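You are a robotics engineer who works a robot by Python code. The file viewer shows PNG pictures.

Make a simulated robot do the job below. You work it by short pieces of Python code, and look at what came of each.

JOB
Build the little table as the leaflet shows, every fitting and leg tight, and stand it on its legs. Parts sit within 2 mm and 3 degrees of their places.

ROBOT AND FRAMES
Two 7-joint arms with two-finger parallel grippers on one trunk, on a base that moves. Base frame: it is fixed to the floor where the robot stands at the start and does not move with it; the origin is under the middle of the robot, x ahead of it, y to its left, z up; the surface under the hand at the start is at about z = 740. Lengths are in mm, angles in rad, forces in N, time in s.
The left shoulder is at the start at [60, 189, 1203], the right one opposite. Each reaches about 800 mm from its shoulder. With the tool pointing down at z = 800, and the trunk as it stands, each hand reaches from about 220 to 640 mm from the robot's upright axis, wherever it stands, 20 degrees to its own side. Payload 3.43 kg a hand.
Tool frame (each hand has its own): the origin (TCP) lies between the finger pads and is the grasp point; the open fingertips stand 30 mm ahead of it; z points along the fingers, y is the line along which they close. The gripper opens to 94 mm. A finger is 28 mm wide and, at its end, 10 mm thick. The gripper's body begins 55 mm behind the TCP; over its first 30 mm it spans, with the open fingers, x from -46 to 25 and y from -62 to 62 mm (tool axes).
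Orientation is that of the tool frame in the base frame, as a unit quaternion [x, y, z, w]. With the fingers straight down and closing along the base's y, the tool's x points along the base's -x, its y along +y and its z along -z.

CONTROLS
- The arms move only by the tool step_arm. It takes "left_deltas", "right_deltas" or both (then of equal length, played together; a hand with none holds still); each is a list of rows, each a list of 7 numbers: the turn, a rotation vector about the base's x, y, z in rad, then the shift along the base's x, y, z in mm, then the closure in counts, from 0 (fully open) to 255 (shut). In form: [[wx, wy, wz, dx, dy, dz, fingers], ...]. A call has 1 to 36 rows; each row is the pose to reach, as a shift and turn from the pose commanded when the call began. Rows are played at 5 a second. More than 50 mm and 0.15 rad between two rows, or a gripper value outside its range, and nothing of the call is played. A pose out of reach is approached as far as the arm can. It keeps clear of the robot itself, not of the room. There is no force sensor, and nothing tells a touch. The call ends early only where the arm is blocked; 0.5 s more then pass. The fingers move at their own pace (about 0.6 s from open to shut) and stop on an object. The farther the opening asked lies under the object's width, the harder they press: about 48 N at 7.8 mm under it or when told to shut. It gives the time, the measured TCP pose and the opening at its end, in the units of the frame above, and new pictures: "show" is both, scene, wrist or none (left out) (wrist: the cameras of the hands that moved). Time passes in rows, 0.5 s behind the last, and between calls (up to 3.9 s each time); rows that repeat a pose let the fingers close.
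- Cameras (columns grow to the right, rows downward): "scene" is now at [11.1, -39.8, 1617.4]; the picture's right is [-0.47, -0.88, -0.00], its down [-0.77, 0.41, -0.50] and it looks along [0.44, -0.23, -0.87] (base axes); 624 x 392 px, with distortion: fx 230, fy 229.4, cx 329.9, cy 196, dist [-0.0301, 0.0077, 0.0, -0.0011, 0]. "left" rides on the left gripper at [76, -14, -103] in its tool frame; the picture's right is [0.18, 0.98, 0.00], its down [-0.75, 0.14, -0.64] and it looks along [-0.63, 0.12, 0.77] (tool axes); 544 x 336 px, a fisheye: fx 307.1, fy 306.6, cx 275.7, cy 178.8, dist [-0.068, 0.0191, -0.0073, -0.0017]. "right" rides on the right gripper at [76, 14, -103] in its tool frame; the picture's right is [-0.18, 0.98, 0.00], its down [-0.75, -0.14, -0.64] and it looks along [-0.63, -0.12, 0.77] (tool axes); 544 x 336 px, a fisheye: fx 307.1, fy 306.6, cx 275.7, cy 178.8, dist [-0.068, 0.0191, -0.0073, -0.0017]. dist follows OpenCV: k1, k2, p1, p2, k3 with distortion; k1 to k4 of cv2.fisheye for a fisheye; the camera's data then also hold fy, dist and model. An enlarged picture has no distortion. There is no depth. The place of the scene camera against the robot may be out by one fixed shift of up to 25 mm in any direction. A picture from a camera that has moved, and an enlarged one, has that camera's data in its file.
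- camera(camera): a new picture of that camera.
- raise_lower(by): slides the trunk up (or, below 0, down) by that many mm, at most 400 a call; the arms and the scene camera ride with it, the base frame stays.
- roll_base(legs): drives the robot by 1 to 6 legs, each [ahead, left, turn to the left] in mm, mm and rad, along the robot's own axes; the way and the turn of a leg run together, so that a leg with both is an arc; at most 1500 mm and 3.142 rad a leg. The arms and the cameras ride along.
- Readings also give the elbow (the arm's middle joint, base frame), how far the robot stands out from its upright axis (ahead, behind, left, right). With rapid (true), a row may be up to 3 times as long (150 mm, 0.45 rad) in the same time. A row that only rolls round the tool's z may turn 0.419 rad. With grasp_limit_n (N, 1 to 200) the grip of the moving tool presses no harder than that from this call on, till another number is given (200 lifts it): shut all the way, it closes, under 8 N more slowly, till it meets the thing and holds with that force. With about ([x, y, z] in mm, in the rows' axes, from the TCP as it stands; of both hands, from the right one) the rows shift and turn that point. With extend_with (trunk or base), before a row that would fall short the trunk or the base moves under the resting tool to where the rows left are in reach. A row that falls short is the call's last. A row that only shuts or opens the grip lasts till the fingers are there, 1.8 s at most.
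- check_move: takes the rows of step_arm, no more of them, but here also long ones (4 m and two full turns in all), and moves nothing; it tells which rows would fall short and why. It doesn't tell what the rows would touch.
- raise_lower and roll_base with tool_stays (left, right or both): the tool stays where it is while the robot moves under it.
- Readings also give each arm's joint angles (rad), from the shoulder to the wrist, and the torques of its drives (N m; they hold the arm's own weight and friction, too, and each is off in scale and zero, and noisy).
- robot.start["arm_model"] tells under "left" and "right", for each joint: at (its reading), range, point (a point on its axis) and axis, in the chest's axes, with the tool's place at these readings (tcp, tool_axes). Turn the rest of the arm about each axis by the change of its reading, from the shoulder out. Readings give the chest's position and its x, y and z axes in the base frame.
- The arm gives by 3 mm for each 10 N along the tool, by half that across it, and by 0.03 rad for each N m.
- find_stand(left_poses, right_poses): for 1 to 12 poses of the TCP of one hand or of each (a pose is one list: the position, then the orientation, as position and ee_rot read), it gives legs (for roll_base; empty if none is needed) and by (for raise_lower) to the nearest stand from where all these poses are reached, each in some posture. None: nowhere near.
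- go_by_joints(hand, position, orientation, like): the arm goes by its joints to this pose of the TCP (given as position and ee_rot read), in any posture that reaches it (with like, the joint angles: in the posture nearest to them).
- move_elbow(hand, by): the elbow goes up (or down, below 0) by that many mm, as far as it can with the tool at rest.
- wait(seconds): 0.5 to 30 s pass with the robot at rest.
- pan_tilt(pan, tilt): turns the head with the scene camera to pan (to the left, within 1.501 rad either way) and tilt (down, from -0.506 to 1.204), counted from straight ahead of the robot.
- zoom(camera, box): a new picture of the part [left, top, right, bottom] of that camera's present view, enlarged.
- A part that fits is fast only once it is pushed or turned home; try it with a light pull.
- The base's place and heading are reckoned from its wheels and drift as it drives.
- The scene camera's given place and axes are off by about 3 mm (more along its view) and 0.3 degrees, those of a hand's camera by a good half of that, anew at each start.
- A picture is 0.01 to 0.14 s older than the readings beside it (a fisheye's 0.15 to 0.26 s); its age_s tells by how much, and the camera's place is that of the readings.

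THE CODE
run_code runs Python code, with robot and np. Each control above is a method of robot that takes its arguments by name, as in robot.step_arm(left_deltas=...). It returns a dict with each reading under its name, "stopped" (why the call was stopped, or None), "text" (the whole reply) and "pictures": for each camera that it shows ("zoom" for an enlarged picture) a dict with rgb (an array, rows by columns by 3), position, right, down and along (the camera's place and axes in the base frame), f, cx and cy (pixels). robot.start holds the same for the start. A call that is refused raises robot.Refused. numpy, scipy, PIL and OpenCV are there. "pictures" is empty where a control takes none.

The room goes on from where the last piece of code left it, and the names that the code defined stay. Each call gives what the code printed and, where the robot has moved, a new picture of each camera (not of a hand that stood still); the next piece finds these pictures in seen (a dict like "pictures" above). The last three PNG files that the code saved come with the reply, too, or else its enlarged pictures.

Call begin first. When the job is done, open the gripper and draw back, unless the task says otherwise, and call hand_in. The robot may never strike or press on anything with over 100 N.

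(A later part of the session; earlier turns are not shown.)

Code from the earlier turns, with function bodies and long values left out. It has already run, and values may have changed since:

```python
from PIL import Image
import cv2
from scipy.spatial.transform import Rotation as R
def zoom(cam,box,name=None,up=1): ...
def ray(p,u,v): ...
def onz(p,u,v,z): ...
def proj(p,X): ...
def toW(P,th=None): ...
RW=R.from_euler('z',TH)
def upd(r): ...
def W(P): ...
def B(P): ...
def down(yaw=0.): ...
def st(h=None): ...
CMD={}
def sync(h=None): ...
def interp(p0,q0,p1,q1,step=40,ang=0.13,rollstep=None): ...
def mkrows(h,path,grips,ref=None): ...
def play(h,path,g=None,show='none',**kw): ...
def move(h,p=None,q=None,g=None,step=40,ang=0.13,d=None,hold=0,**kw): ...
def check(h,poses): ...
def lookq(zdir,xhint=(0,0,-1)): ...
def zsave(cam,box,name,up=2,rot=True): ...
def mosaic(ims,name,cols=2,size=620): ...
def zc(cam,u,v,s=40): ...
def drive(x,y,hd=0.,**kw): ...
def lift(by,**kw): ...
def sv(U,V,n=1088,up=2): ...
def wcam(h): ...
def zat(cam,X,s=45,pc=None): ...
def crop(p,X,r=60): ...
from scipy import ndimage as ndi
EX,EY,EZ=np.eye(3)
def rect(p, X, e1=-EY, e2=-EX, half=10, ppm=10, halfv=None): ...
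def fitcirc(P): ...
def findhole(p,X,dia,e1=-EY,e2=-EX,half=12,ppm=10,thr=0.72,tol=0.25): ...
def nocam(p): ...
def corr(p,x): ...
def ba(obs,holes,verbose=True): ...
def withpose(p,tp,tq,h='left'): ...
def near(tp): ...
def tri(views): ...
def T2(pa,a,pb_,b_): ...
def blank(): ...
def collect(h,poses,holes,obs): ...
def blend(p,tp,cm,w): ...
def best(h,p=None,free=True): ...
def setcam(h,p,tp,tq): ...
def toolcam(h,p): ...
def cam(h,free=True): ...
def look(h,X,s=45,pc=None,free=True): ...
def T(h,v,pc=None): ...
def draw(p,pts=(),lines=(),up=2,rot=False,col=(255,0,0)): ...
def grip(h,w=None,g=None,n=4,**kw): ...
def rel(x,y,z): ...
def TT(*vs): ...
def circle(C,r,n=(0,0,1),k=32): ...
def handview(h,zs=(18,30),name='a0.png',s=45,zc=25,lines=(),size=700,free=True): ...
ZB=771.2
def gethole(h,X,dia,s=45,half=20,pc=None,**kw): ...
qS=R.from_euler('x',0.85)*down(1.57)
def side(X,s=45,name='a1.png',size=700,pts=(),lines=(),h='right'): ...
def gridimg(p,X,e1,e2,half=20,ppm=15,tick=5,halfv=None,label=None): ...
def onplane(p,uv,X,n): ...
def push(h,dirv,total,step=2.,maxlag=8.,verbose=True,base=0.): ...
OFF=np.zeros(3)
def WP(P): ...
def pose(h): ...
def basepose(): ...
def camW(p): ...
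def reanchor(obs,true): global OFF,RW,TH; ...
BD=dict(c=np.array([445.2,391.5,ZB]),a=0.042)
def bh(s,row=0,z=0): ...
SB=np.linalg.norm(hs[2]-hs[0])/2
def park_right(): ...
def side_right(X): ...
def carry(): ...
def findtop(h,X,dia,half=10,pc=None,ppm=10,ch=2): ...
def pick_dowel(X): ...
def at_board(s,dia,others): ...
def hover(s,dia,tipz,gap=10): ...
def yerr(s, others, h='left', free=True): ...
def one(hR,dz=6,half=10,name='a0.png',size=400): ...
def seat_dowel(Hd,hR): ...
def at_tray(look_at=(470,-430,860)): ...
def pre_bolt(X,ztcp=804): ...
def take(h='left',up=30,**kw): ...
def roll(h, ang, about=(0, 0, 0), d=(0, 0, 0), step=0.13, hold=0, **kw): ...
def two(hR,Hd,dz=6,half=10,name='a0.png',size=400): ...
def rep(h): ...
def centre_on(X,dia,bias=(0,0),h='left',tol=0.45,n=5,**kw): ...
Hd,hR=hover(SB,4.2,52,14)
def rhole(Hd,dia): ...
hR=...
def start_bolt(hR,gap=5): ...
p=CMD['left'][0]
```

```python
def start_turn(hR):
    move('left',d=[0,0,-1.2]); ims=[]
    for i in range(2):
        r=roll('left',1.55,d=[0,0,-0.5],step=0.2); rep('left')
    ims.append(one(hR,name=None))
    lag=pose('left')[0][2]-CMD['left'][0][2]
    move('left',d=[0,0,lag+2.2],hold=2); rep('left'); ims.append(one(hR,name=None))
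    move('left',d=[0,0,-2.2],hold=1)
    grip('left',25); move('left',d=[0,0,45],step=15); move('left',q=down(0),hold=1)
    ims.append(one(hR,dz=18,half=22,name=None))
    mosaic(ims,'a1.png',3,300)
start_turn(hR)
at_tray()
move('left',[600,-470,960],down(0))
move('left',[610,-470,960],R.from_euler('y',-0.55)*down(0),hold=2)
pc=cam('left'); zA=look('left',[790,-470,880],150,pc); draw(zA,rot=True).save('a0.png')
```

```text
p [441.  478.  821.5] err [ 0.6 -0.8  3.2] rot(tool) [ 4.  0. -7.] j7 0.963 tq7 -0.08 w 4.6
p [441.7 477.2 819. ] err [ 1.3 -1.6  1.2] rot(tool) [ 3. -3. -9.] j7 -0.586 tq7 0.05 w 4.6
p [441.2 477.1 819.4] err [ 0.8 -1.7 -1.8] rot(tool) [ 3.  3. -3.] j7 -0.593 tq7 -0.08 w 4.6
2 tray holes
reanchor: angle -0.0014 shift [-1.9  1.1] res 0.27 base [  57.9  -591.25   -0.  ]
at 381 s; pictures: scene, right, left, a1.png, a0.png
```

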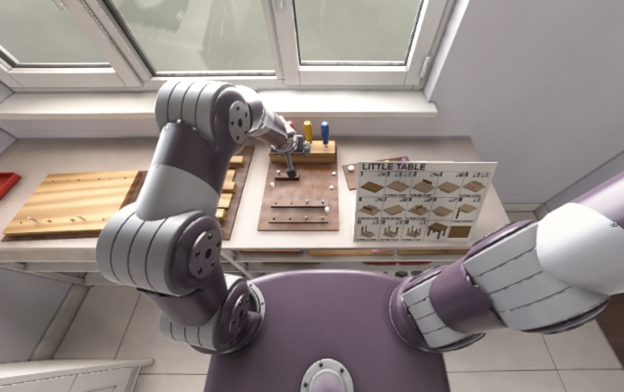

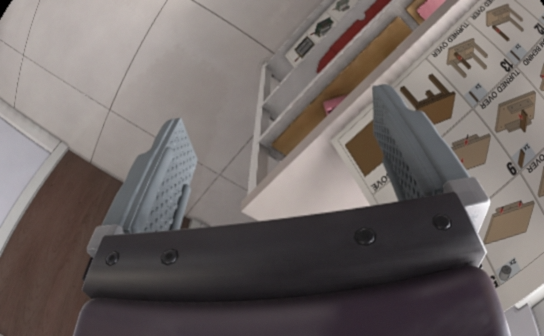

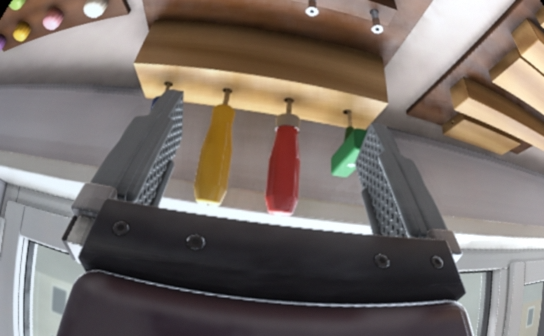

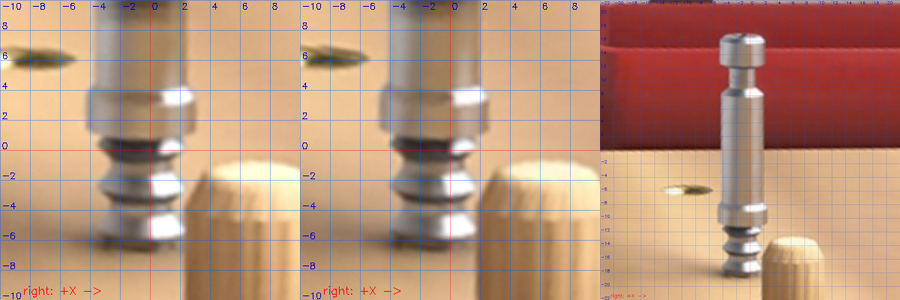

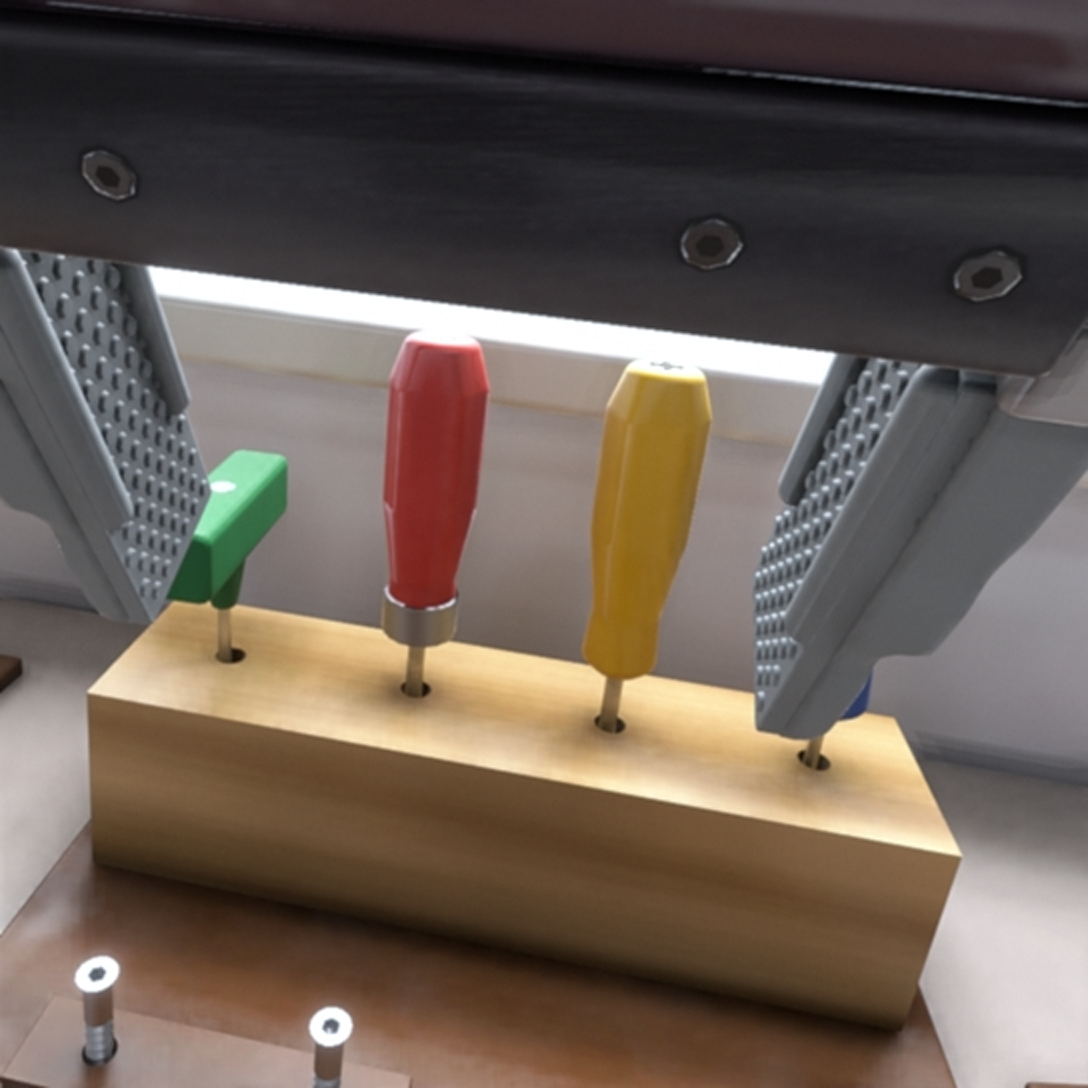

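```python
move('left',[640,-490,1060],R.from_euler('y',-0.15)*down(0),hold=2)
pc=cam('left'); zB=look('left',[790,-490,900],130,pc); draw(zB,rot=True).save('a0.png')
st()
```

```text
left p [ 638.3 -489.5 1053.4] x [-0.985, -0.003, -0.174] z [0.174, 0.004, -0.985] grip 93.7 j [-0.188, 0.689, 0.028, 1.288, -0.042, 0.965, 0.208]
right p [  227.3 -1030.8   982.1] x [-0.756, 0.654, 0.001] z [0.0, 0.002, -1.0] grip 94.0 j [1.175, 0.168, 0.218, 2.274, 0.003, 0.482, -0.461]
base [57.9, -591.246, -0.003] chest z 1119.3 out [615.0, 252.0, 264.0, 500.0] t 383.1 stopped None
at 383 s; pictures: scene, left, a0.png
```

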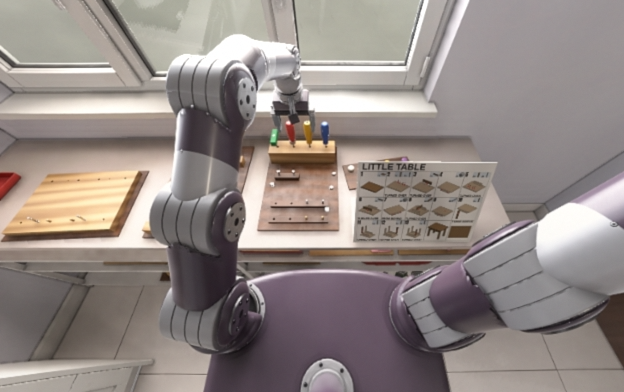

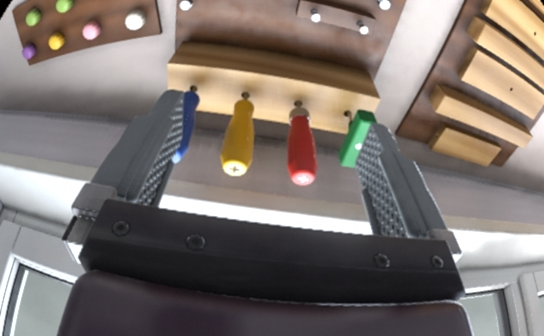

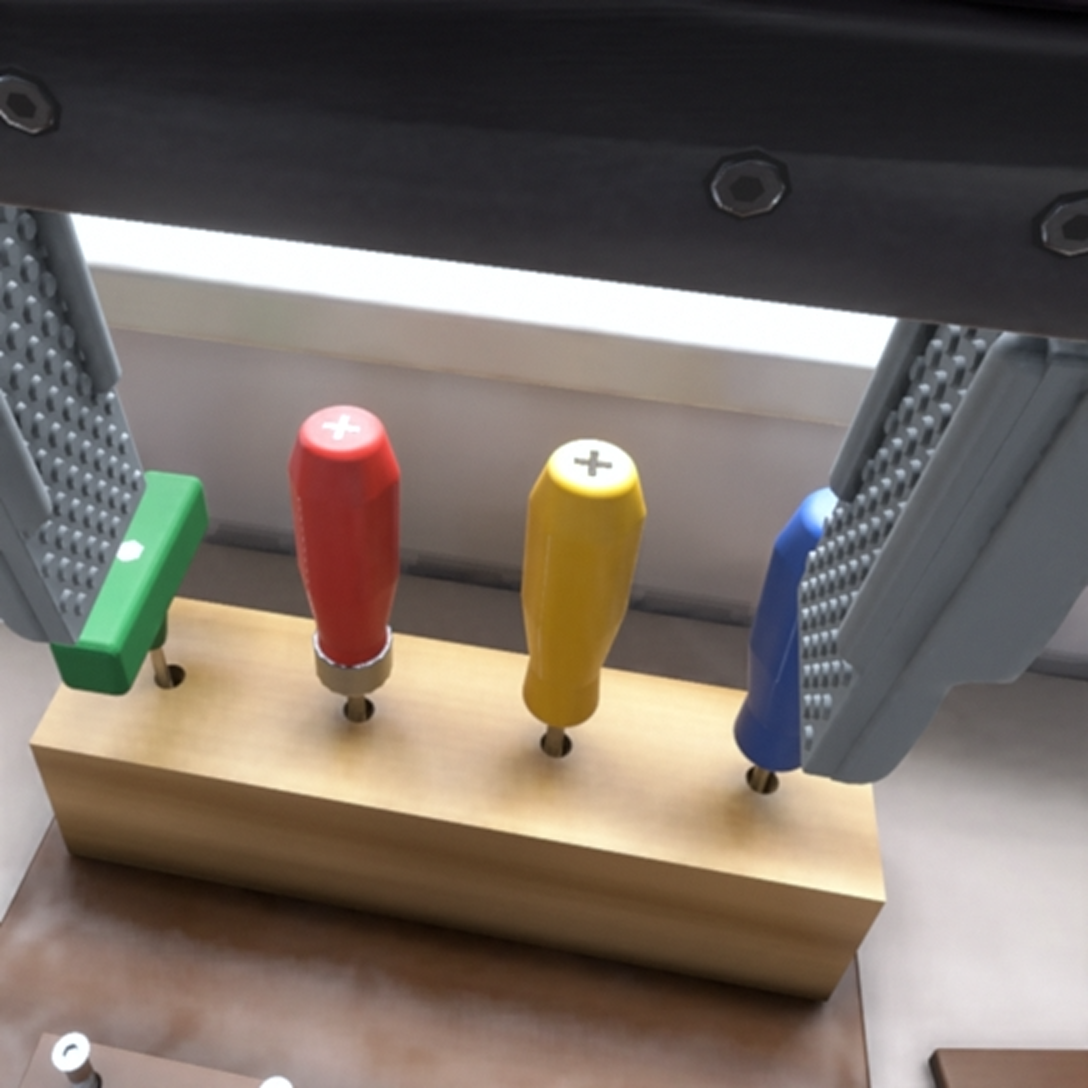

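```python
print('red top');RT=TT((zA,(445,339)),(zB,(342,427)))
print('yel top');YT=TT((zA,(667,367)),(zB,(593,463)))
print('green top');GT=TT((zA,(223,487)),(zB,(131,551)))
print('holes');GH=TT((zA,(231,655)),(zB,(169,677)));RH=TT((zA,(416,689)),(zB,(358,710)));YH=TT((zA,(610,724)),(zB,(556,744)));BH=TT((zA,(815,762)),(zB,(763,780)))
print('rack');TT((zA,(87,693)),(zB,(29,745)));TT((zA,(962,856)),(zB,(886,901)));TT((zA,(902,1030)),(zB,(828,1000)))
print('screws');TT((zA,(97,973)),(zB,(71,1053)))
print('dia',108/2/zB['f']*((RT-zB['position'])@zB['along']+25))
print('sill',onplane(zA,sv(500,345),[900,0,0],EX),onplane(zB,sv(500,312),[900,0,0],EX),onplane(zA,sv(500,345),[940,0,0],EX),onplane(zB,sv(500,312),[940,0,0],EX))
print(robot.find_stand(left_poses=[[*map(float,B(np.r_[RT[:2],z]-OFF)),*map(float,(RW*down(0)).as_quat())] for z in (RT[2]-25,RT[2]+70)]))
blank()
```

```text
red top
[ 770.4 -441.1  945.1] 0.61
yel top
[ 770.  -509.7  945.8] 0.43
green top
[ 765.7 -372.4  885.6] 0.03
holes
[ 768.3 -375.5  819.8] 0.33
[ 769.  -443.7  819.2] 0.43
[ 769.9 -512.3  818.8] 0.38
[ 770.8 -581.5  817.9] 0.51
rack
[ 732.8 -340.4  819.4] 0.13
[ 735.1 -616.7  819.1] 0.39
[ 735.9 -617.2  748.2] 0.45
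screws
[ 652.9 -388.1  799.5] 0.04
dia 31.96377716268079
sill [ 900.   -447.46  916.88] [ 900.   -467.97  901.64] [ 940.   -443.89  908.06] [ 940.   -463.84  874.53]
{'stopped': None, 'text': 'legs: [[75.0, 75.0, 0.0], [0.0, 0.0, -1.571]]\nby: 0.0', 'legs': [[75.0, 75.0, 0.0], [0.0, 0.0, -1.571]], 'by': 0.0, 'pictures': {}}
at 383 s; pictures: scene, n.png
```

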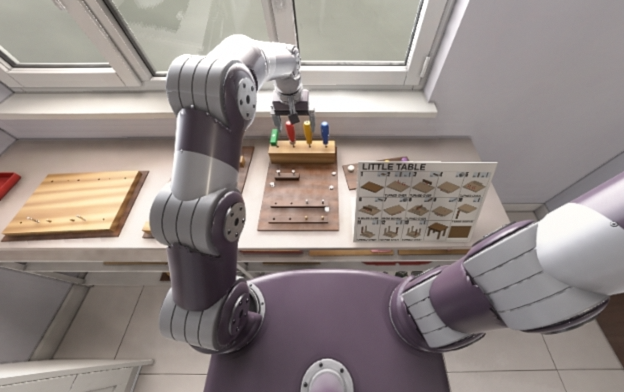

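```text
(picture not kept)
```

```python
sync('left')
move('left',rel(400,200,1050),down(0))
lift(80)
def to_rack():
    # left hand swung out to the side, base sideways to the worktop
    drive(30,-380,0)
    move('left',rel(300,380,1100),down(0.7)); move('left',rel(60,450,1100),down(1.57))
    drive(30,-380,-1.571); drive(100,-380,-1.571)
to_rack(); st()
move('left',[760,-441,1040],down(0),hold=2)
pc=cam('left'); z=look('left',RT,60,pc)
mosaic([gridimg(z,RT,-EY,-EX,30,10,5),np.array(draw(z,rot=True))],'a0.png',size=600)
```

```text
left p [ 554.2 -436.4 1100.8] x [-1.0, 0.011, 0.003] z [-0.003, -0.003, -1.0] grip 93.7 j [1.578, -0.017, 0.3, 2.218, 0.007, 0.646, -0.021]
right p [-340.8 -545.  1060.7] x [0.658, 0.753, 0.0] z [0.0, 0.0, -1.0] grip 94.0 j [1.173, 0.161, 0.234, 2.264, 0.003, 0.485, -0.457]
base [97.841, -373.765, -1.571] chest z 1200.0 out [243.0, 259.0, 498.0, 500.0] t 398.5 stopped None
at 401 s; pictures: scene, right, left, a0.png
```

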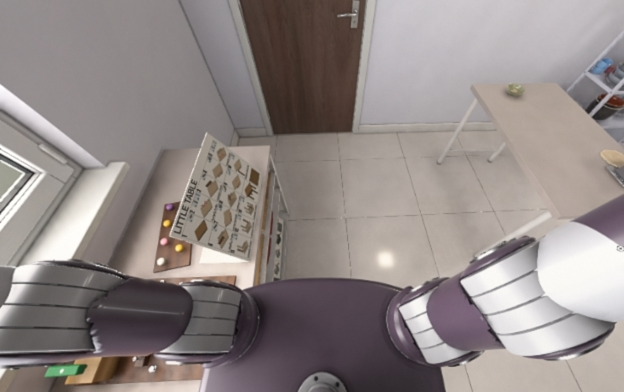

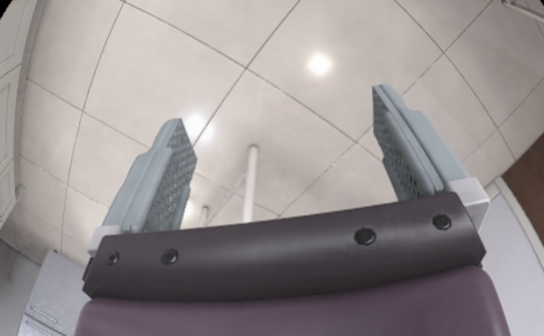

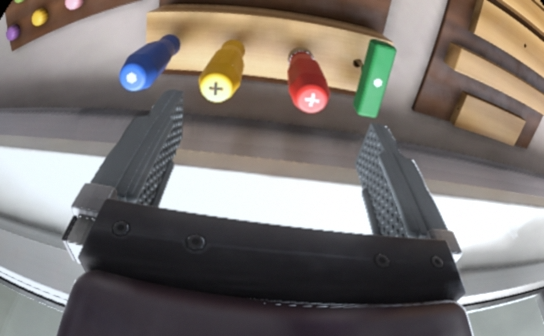

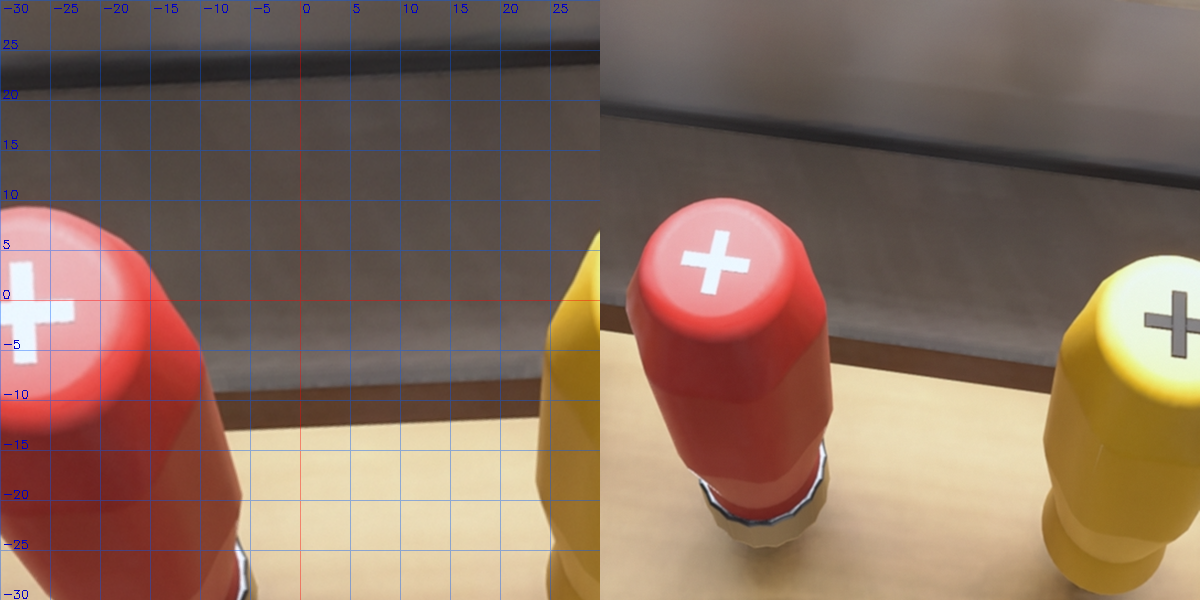

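```python
def findcolor(h,X,kind,half=16,ppm=10,pc=None,s=45):
    z=look(h,X,s,pc); im=rect(z,X,half=half,ppm=ppm).astype(float)
    if kind=='white': g=im.min(2); m=g>(g.max()+np.median(g[g>np.percentile(g,70)]))/2
    else: g=im[...,0]+im[...,1]; m=(g<0.62*np.percentile(g,95))&(im[...,2]>0.55*im[...,0])
    lab,n=ndi.label(ndi.binary_opening(m,iterations=2)); bestc=None
    for i in range(1,n+1):
        mm=lab==i; a=mm.sum()/ppm**2
        if not 15<a<70: continue
        c=np.array(ndi.center_of_mass(mm)); dd=np.hypot(*(c-half*ppm))
        if bestc is None or dd<bestc[1]: bestc=(c,dd,mm)
    if bestc is None: return None,None
    c=(bestc[0]+0.5)/ppm-half; ii,jj=np.nonzero(bestc[2]); zz=-(ii-bestc[0][0])-1j*(jj-bestc[0][1])
    return np.array(X)-c[1]*EY-c[0]*EX,np.angle((zz**4).sum())/4
r1,a1=findcolor('left',RT+[-1,28,0],'white',pc=pc); y1,a2=findcolor('left',YT+[1,28,0],'dark',pc=pc)
print(r1,a1,y1,a2, onz(pc,131,77,945.5),onz(pc,377,82,885.6))
reanchor([r1,y1],[RT,YT])
move('left',[775,-441,1020],down(0),hold=2)
pc=cam('left'); z=look('left',RT-[0,0,20],55,pc)
r1,a1=findcolor('left',RT,'white',pc=pc); print(r1,a1)
mosaic([gridimg(z,RT-[0,0,14],-EY,-EX,25,12,5),np.array(draw(z,rot=True))],'a0.png',size=600)
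```

```text
[ 769.22 -413.4   945.09] 0.047070096594509545 [ 772.04 -482.18  945.81] 0.04732272288240363 [ 769.2  -548.87  945.5 ] [ 761.88 -345.99  885.6 ]
reanchor: angle -0.0470 shift [ -0.4 -27.6] res 0.14 base [ 101.65 -369.89   -1.62]
[ 771.41 -440.38  945.09] -0.0026566795648711957
at 402 s; pictures: scene, left, a0.png
```

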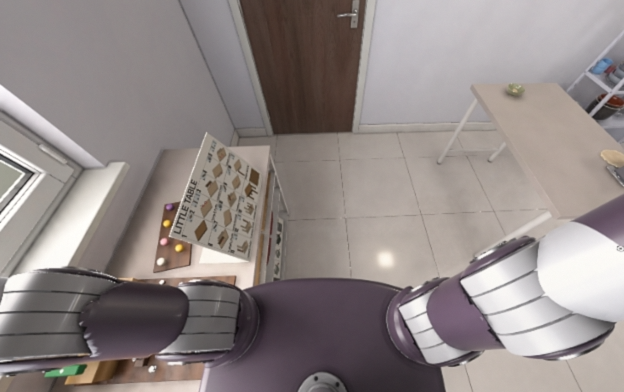

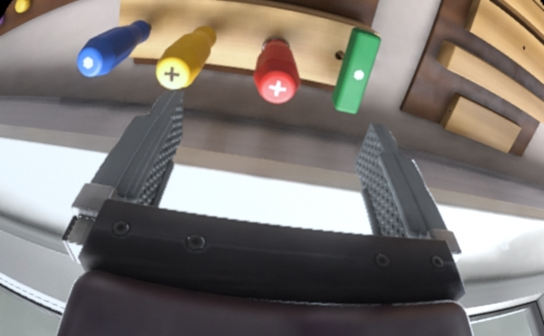

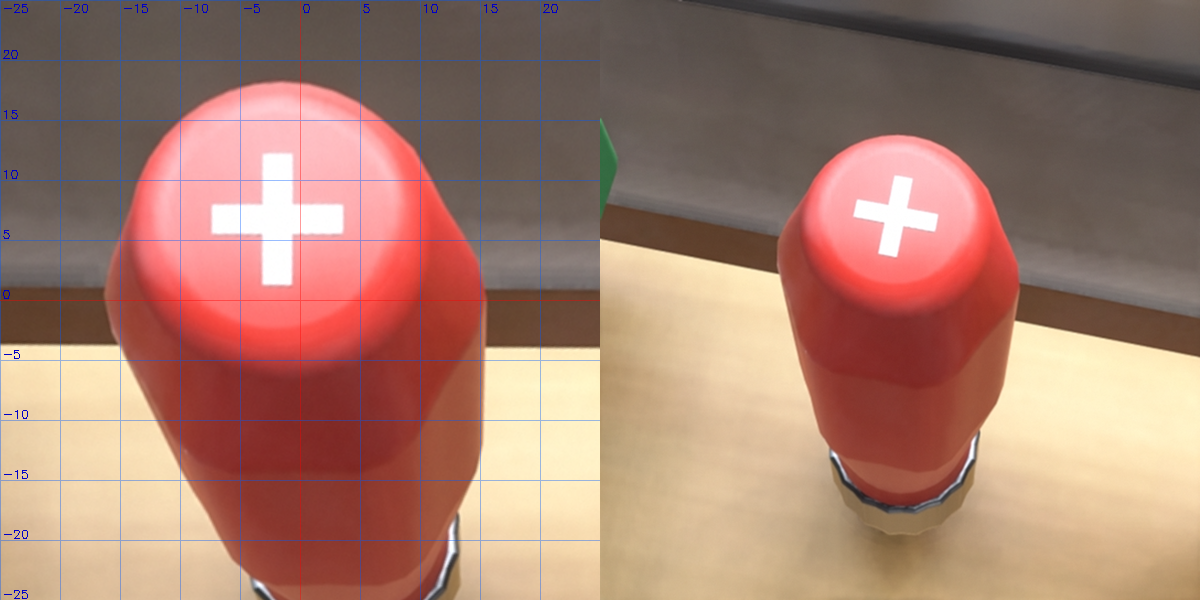

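```python
def tilt_to(q,zdir):
    z0=q.apply([0,0,1]); z1=np.array(zdir,float)/np.linalg.norm(zdir); ax=np.cross(z0,z1)
    return R.from_rotvec(ax/np.linalg.norm(ax)*np.arcsin(min(1,np.linalg.norm(ax))))*q if np.linalg.norm(ax)>1e-9 else q
RH0=RH.copy(); axr=(RH-RT)/np.linalg.norm(RH-RT)
qg=tilt_to(down(1.57),axr)
move('left',RT-axr*55,qg,g=(94-50)/94*255,hold=2)
def centre_mark(X,kind,h='left',tol=0.4,n=4):
    for i in range(n):
        pc=cam(h); P,a=findcolor(h,X,kind,pc=pc)
        tp,tq=pc['tool']; zz=tq.apply([0,0,1]); A=tp+zz*(X[2]-tp[2])/zz[2]
        e=(P-A); e[2]=0; print('centre err',e[:2].round(2),'ang',round(a,3))
        if np.abs(e).max()<tol: break
        move(h,d=e*0.9,hold=1); X=P
centre_mark(RT,'white')
move('left',d=axr*55,step=15,hold=1)
centre_mark(RT,'white')
z=handview('left',(0,),zc=10,s=80)
```

```text
centre err [0.04 1.08] ang 0.003
centre err [0.29 0.88] ang -0.003
centre err [-0.05  0.41] ang 0.0
centre err [-0.62 -0.4 ] ang -0.004
centre err [ 1.45 -3.67] ang -0.002
centre err [ 0.98 -0.29] ang -0.004
centre err [-0.76  2.26] ang -0.005
centre err [-1.09  0.85] ang -0.001
at 411 s; pictures: scene, left, a0.png
```

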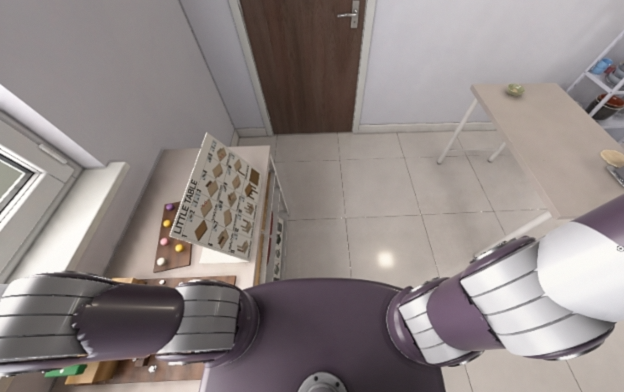

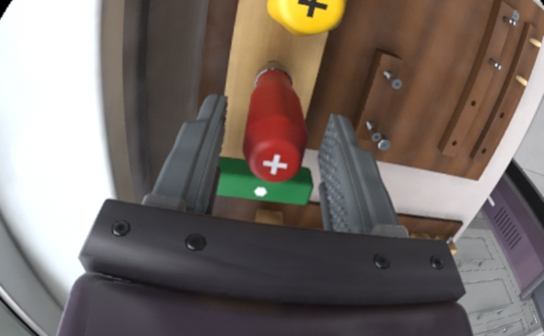

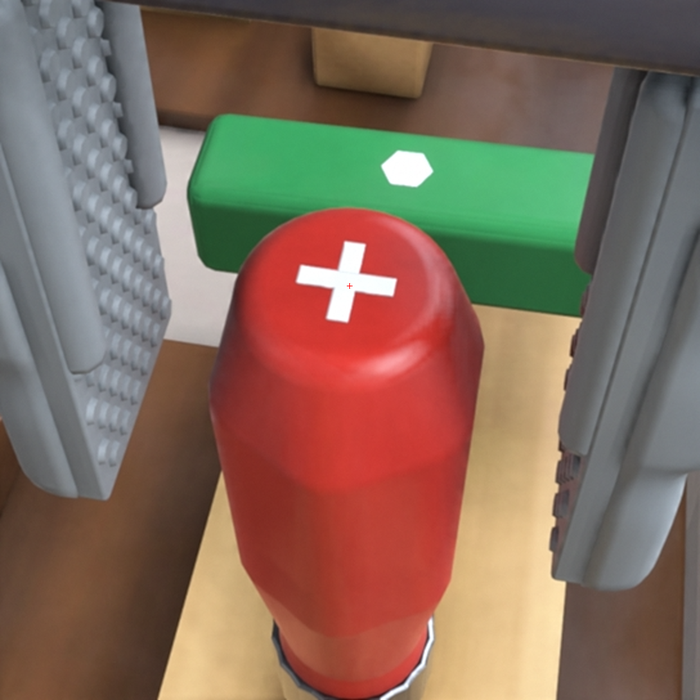

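```python
move('left',d=axr*25,step=10,hold=1)
z1=handview('left',(-25,),zc=-5,s=80,name=None)
print(grip('left',g=255,n=5)); rep('left')
z2=handview('left',(-25,),zc=-5,s=80,name=None)
GRED=(CMD['left'][0].copy(),CMD['left'][1])
l=push('left',-axr,30,step=10,maxlag=5,verbose=False); print(l)
if l[-1]<4:
    move('left',d=-axr*70,step=15); rep('left')
z3=handview('left',(-25,100,160),zc=40,s=100,name=None)
mosaic([z1['im'],z2['im'],z3['im']],'a0.png',3,420)
```

```text
27.7
p [ 770.2 -442.6  920.6] err [-0.2 -1.9  0.5] rot(tool) [-1.  1.  3.] j7 1.534 tq7 0.01 w 27.7
[np.float64(-2.275170271776624), np.float64(-1.269045214429841), np.float64(-1.5645786807673079)]
p [ 771.  -440.2 1020.3] err [-0.5 -1.6  0.2] rot(tool) [-4. -1.  1.] j7 1.536 tq7 -0.02 w 27.8
at 417 s; pictures: scene, left, a0.png
```

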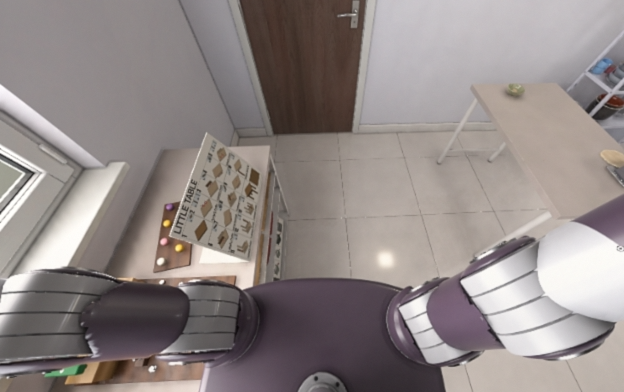

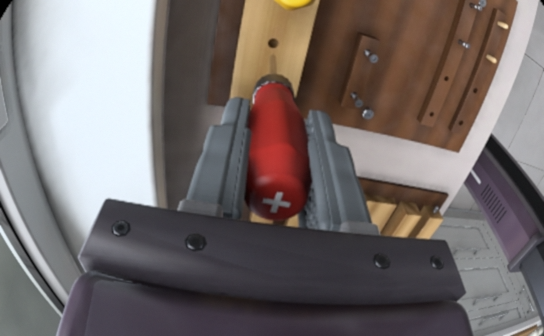

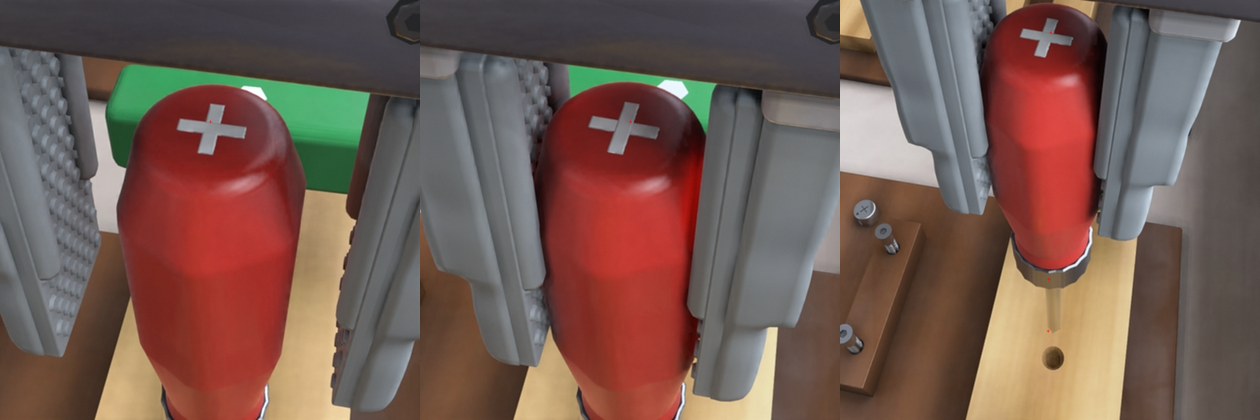

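```python
def from_rack():
    move('left',d=[0,0,40])
    p,q=CMD['left']; move('left',rel(60,450,1080),tilt_to(q,[0,0,-1]))
    drive(30,-380,basepose()[2]); drive(30,-380,0)
    move('left',rel(300,380,1080),down(1.2)); move('left',rel(400,200,1080),down(0))
from_rack(); drive(60,40,0)
move('left',[490,390,1020],down(0),hold=2); st()
pc=cam('left')
Image.fromarray(gridimg(pc,[540,390,ZB],-EY,-EX,210,2.5,20,halfv=160)).save('a0.png')
```

```text
left p [ 489.4  391.6 1021. ] x [-1.0, 0.002, -0.001] z [0.001, 0.002, -1.0] grip 27.8 j [0.438, 0.442, 0.384, 1.696, 0.0, 0.616, -0.426]
right p [ 229.3 -402.7 1060.6] x [-0.747, 0.665, -0.002] z [0.002, -0.0, -1.0] grip 94.0 j [1.173, 0.161, 0.234, 2.264, 0.003, 0.485, -0.459]
base [66.405, 41.333, -0.016] chest z 1200.3 out [470.0, 262.0, 405.0, 499.0] t 437.3 stopped None
at 437 s; pictures: scene, right, left, a0.png
```

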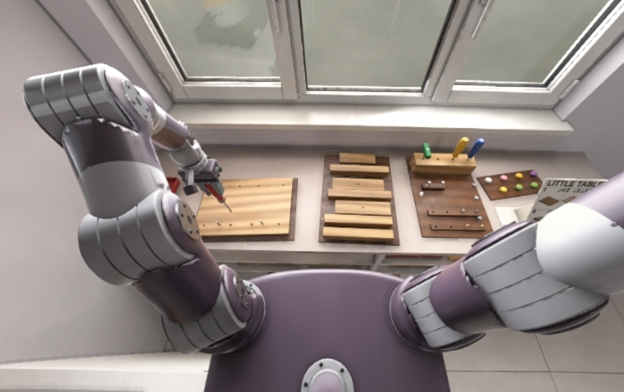

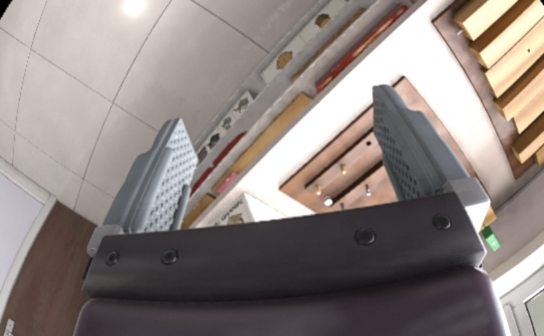

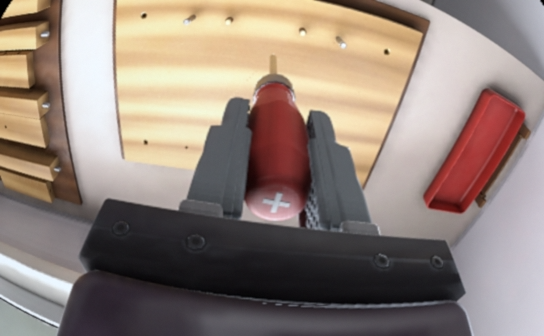

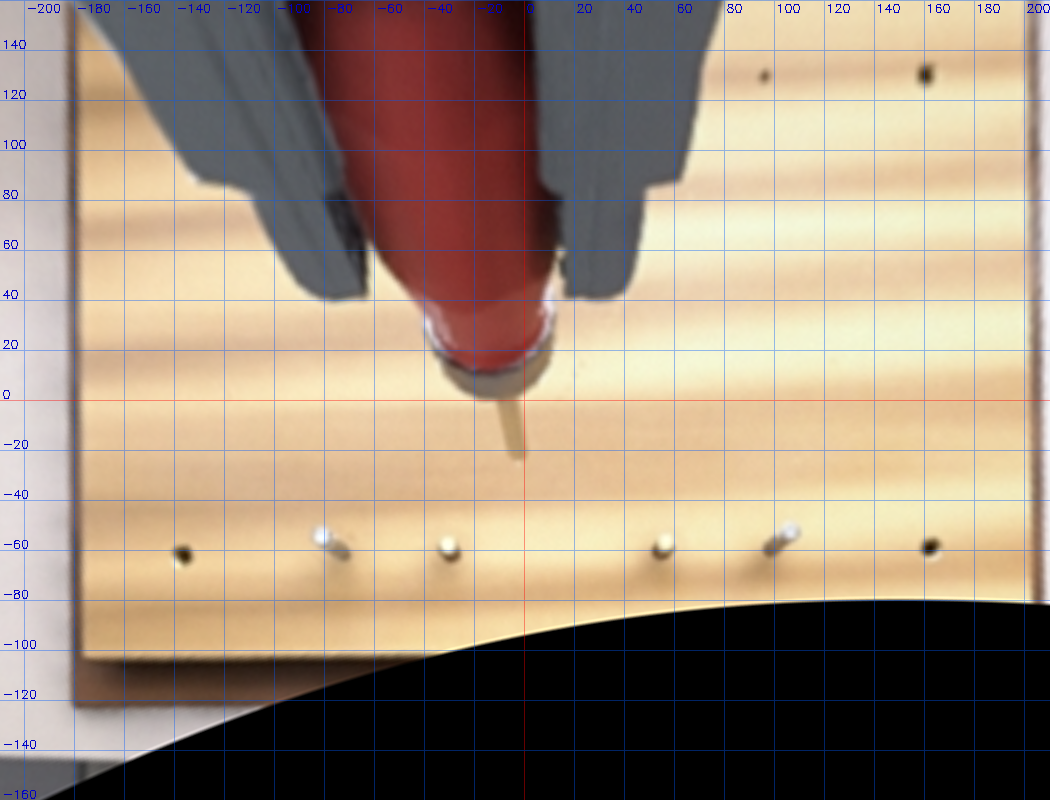

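```python
SL=149.5; ROW=189.5
def bh(s,row=0,z=0,v=0):
    Ra=R.from_euler('z',BD['a']); return BD['c']+Ra.apply([row*ROW+v,s,z])
def findleg(h,X,half=14,pc=None,ppm=10):
    z=look(h,X,45,pc)
    if z is None: return None
    im=rect(z,X,half=half,ppm=ppm).astype(float); g=im[...,0]
    # outer rim of the brass insert: differs from the smooth wood round it
    bg=cv2.medianBlur(im.astype(np.uint8),151).astype(float)
    m=ndi.binary_fill_holes(ndi.binary_closing(np.abs(im-bg).max(2)>28,iterations=3)); m=ndi.binary_opening(m,iterations=6)
    lab,n=ndi.label(m); out=None
    for i in range(1,n+1):
        mm=lab==i; d=2*np.sqrt(mm.sum()/np.pi)/ppm
        if mm[0].any() or mm[-1].any() or mm[:,0].any() or mm[:,-1].any(): continue
        if 6<d<11 and (g[mm]<0.6*np.median(g)).mean()>0.15:
            c=(np.array(ndi.center_of_mass(mm))+0.5)/ppm-half; out=np.array(X)-c[1]*EY-c[0]*EX
    return out
ob=[findleg('left',X,pc=pc) for X in ([478,527,ZB],[481,228,ZB],[670,229.5,ZB])]; print(ob,np.linalg.norm(ob[0]-ob[1]),np.linalg.norm(ob[2]-ob[1]))
reanchor(ob,[bh(SL),bh(-SL),bh(-SL,1)])
drive(80,50,0)
move('left',[480,390,1020],down(0),hold=2); pc=cam('left')
tr=[bh(SL),bh(-SL),bh(-SL,1)]; ob=[findleg('left',X,pc=pc) for X in tr]; print(ob)
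reanchor([o for o in ob if o is not None],[t for o,t in zip(ob,tr) if o is not None])
lift(-60)
def side_right(X,z=835,dx=0,dy=140,ymax=260):
    if CMD['right'][0][1]<basepose()[1]-100:
        move('right',rel(300,-330,980),down(0)); move('right',rel(355,-40,940),down(1.2))
        move('right',[X[0]+dx,min(X[1]-dy-50,200),max(z+30,885)],qS)
    move('right',[X[0]+dx,min(X[1]-dy,ymax),z],qS)
Bt=bh(-SB,z=35)
side_right(Bt,z=860)
move('left',Bt+[0,0,170+20],down(0),hold=2)
zr=look('right',Bt+[0,0,15]); zl=look('left',Bt+[0,0,15])
mosaic([gridimg(zr,Bt+[0,0,15],EX,-EZ,25,12,5),gridimg(zl,Bt+[0,0,15],-EY,-EZ,25,12,5)],'a0.png',size=600)
```

```text
[array([478.12, 527.94, 771.2 ]), array([481.13, 227.96, 771.2 ]), array([671.17, 230.08, 771.2 ])] 299.99061850828036 190.04890802932107
reanchor: angle 0.0317 shift [-33.1  15.7] res 0.6 base [42.69 42.04  0.02]
[array([437.19, 542.09, 771.2 ]), None, array([640.34, 250.3 , 771.2 ])]
reanchor: angle -0.0013 shift [ 1.1 -0.7] res 0.64 base [79.65 46.75  0.  ]
at 451 s; pictures: scene, right, left, a0.png
```

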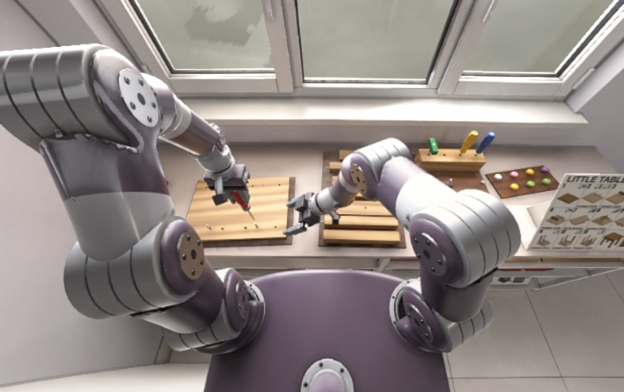

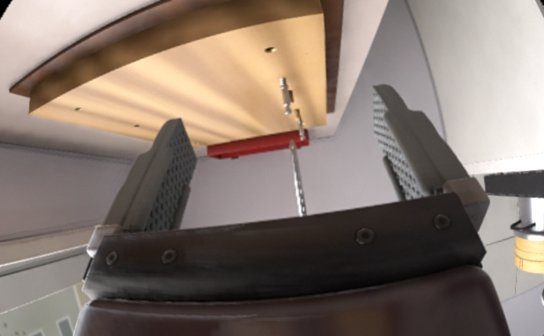

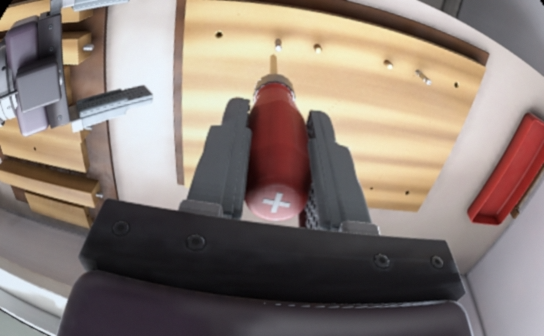

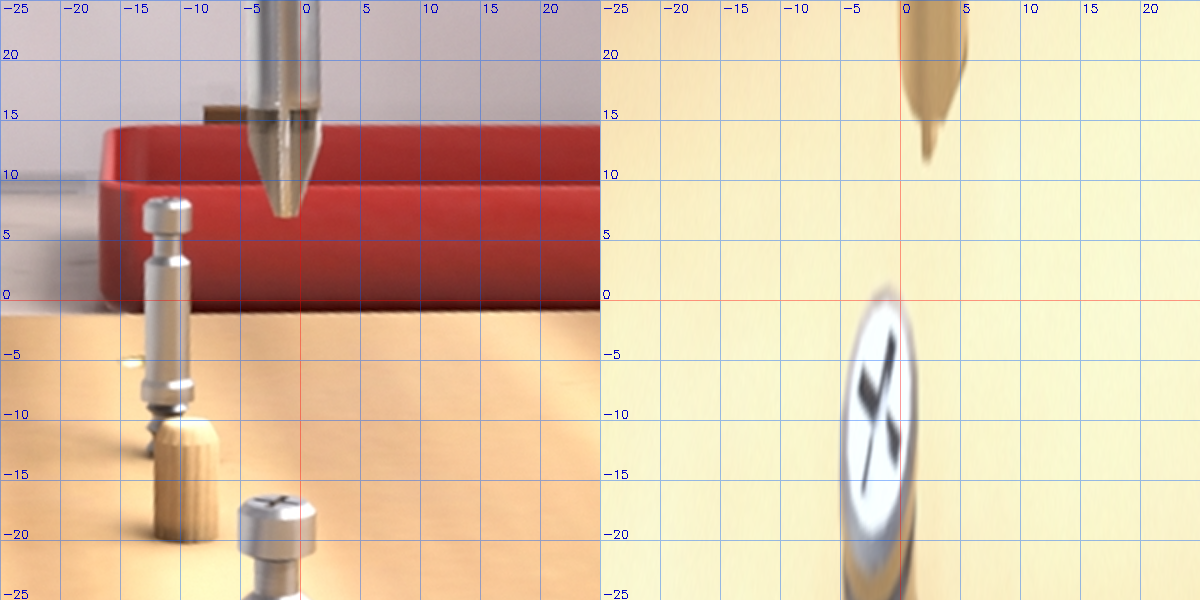

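```python
tp,tq=zl['tool']
Pg=Bt+[0,0,15]+2.25*-EY+11.6*EZ
uv=proj(zl,Pg)[0]; tipT=onplane(toolcam('left',zl),uv,[0,0,166.3],EZ); print('tip in tool',tipT)
zt=look('left',T('left',[0,0,-25])); ztt=toolcam('left',zt)
im=gridimg(ztt,[0,0,-25],-EY,EX,12,15,2)
DRV={}
def setdrv(tip,top,rollang=0.):
    DRV['tip']=np.array(tip,float); DRV['R']=tilt_to(R.from_euler('z',rollang),np.array(tip,float)-np.array(top,float))
def d2t(P,qd):
    q=qd*DRV['R'].inv(); return np.array(P,float)-q.apply(DRV['tip']),q
def dcur(h='left'):
    p,q=CMD[h]; return p+q.apply(DRV['tip']),q*DRV['R']
def dmove(P=None,qd=None,d=None,h='left',**kw):
    P0,q0=dcur(h); P=P0 if P is None else np.array(P,float)
    if d is not None: P=P+np.array(d,float)
    return move(h,*d2t(P,q0 if qd is None else qd),**kw)
def droll(ang,feed=0.,h='left',step=0.14,hold=0,**kw):
    P0,q0=dcur(h); n=max(1,int(np.ceil(abs(ang)/step))); zz=q0.apply([0,0,1])
    path=[d2t(P0+zz*feed*t,q0*R.from_euler('z',ang*t)) for t in np.arange(1,n+1)/n]
    return play(h,path+[path[-1]]*hold,**kw)
setdrv(tipT,[1,0,-25])
def headview(X,h='left',half=6):
    z=look(h,X); return gridimg(z,X,-EY,-EX,half,30,1),z
im2,_=headview(Bt+[0,2,0])
Bl=onplane(zl,proj(zl,Bt+[0,0,15]+(-2.0)*-EY-9.5*EZ)[0],Bt,EZ); print('bolt by left',Bl)
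dmove(Bl+[0,0,8],down(-0.42+1.571),hold=2)
hR=Bt+[-1.9,0,-1.7]
zr=look('right',Bt+[0,0,5]); zl=look('left',Bt+[0,0,5])
mosaic([im,im2,gridimg(zr,hR+[0,0,4],EX,-EZ,10,20,2),np.array(draw(zl,rot=True).crop((394,394,694,694)))],'a0.png',4,320)
```

```text
tip in tool [ -1.25  -1.18 166.3 ]
bolt by left [450.27 308.4  806.2 ]
at 453 s; pictures: scene, left, a0.png
```

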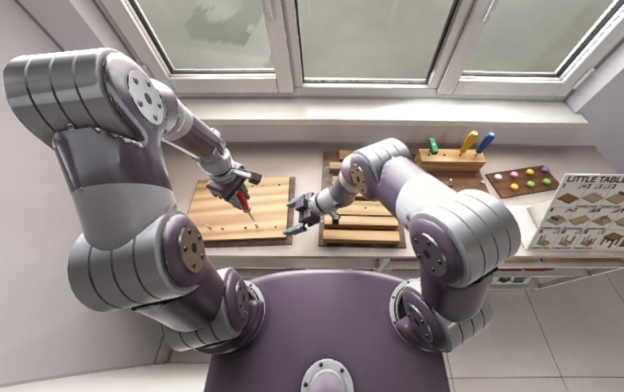

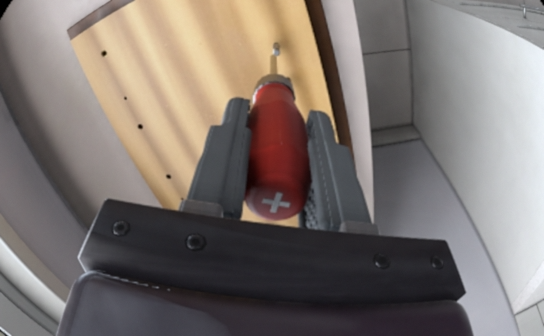

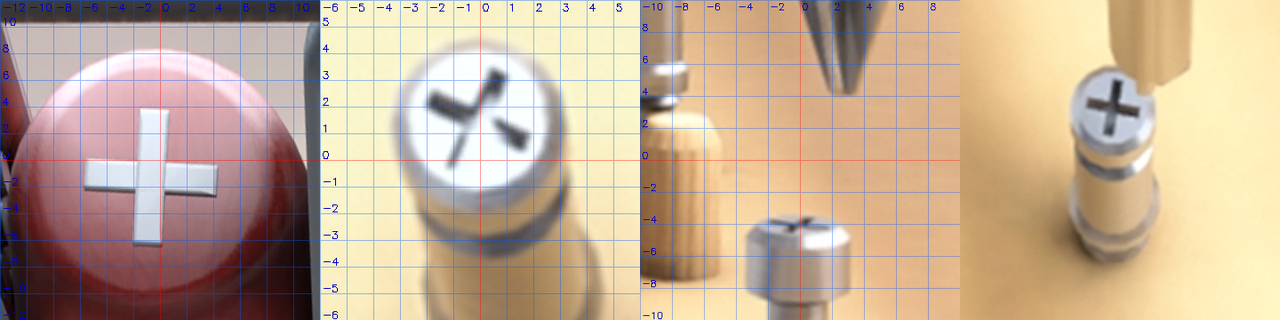

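```python
setdrv(tipT,[1.3,0.7,-25],0.05)
def axview(gap,h='left',half=7,tick=1):
    ax=DRV['R'].apply([0,0,1]); X=DRV['tip']+ax*gap
    z=toolcam(h,look(h,T(h,X),45,free=False)); e=DRV['R'].as_matrix()
    return gridimg(z,X,-e[:,1],e[:,0],half,int(200/half),tick,label='right=-y tool, down=+x tool')
def dview(gap,name='a0.png'):
    zr=look('right',hR+[0,0,4])
    mosaic([gridimg(zr,hR+[0,0,3],EX,-EZ,10,20,2),axview(gap)],name,2,400)
def dcorr(right,up,dz=0.,**kw):
    # the head is seen at (right, up) in axview: move the tip there
    q=dcur()[1]; return dmove(d=q.apply([-up,-right,dz]),hold=2,**kw)
dmove(d=[-2.8,0,0],qd=down(-0.45),hold=2)
dview(8.3)
```

```text
at 456 s; pictures: scene, left, a0.png
```

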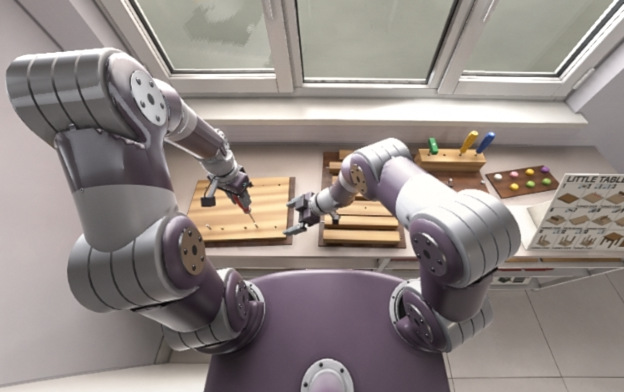

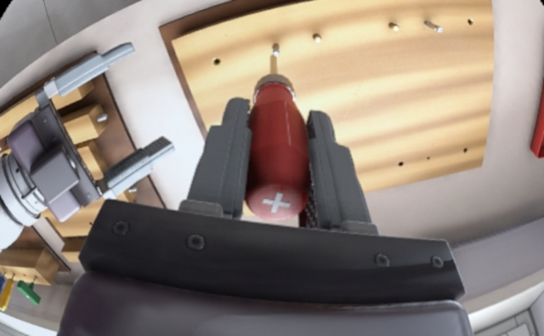

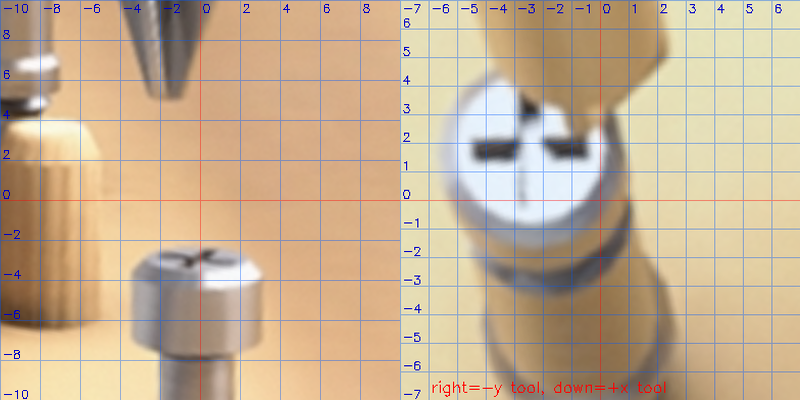

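```python
setdrv([-2.5,-1.18,166.3],[1.3,0.7,-25],0.05)
P,q=dcur(); dmove(P,down(-0.45))
dcorr(-2.45,0.55,5,step=2); dview(3.2)
```

```text
at 458 s; pictures: scene, left, a0.png
```

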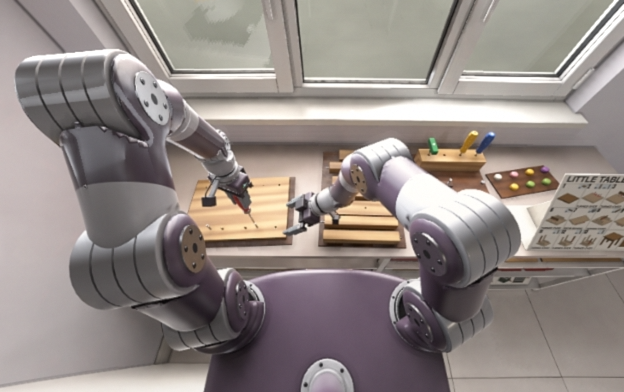

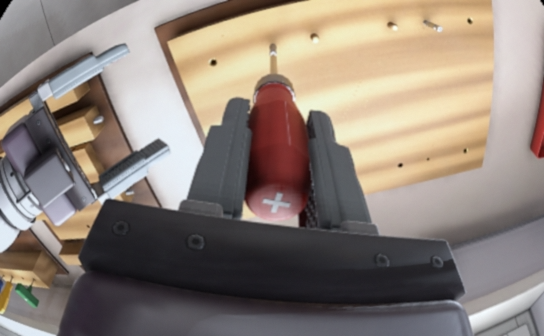

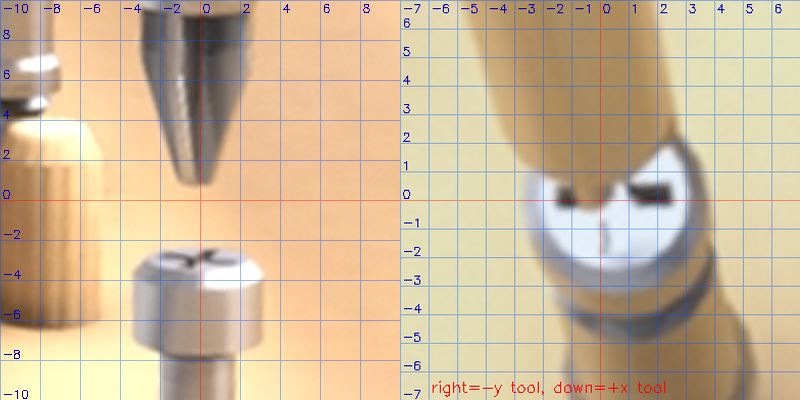

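```python
dcorr(0.4,0.2,2.5,step=1.5)
push('left',[0,0,-1],6,step=1.5,maxlag=3.5)
dview(0)
```

```text
cmd [450.7 308.7 971.5] lag -0.5 err [ 2.  -2.8 -0.5] rot [2. 5. 2.] tq [-0.72, -7.65, -8.68, -2.86] 27.7
cmd [450.7 308.7 970. ] lag -1.3 err [ 0.  -2.  -1.3] rot [2. 5. 2.] tq [-0.94, -8.65, -9.36, -2.64] 27.4
cmd [450.7 308.7 968.5] lag -0.2 err [-0.1 -1.8 -0.2] rot [2. 5. 2.] tq [0.0, -7.18, -8.03, -2.6] 26.6
cmd [450.7 308.7 967. ] lag 1.2 err [-0.  -2.3  1.2] rot [2. 5. 2.] tq [-0.32, -6.72, -6.77, -2.24] 26.6
at 461 s; pictures: scene, left, a0.png
```

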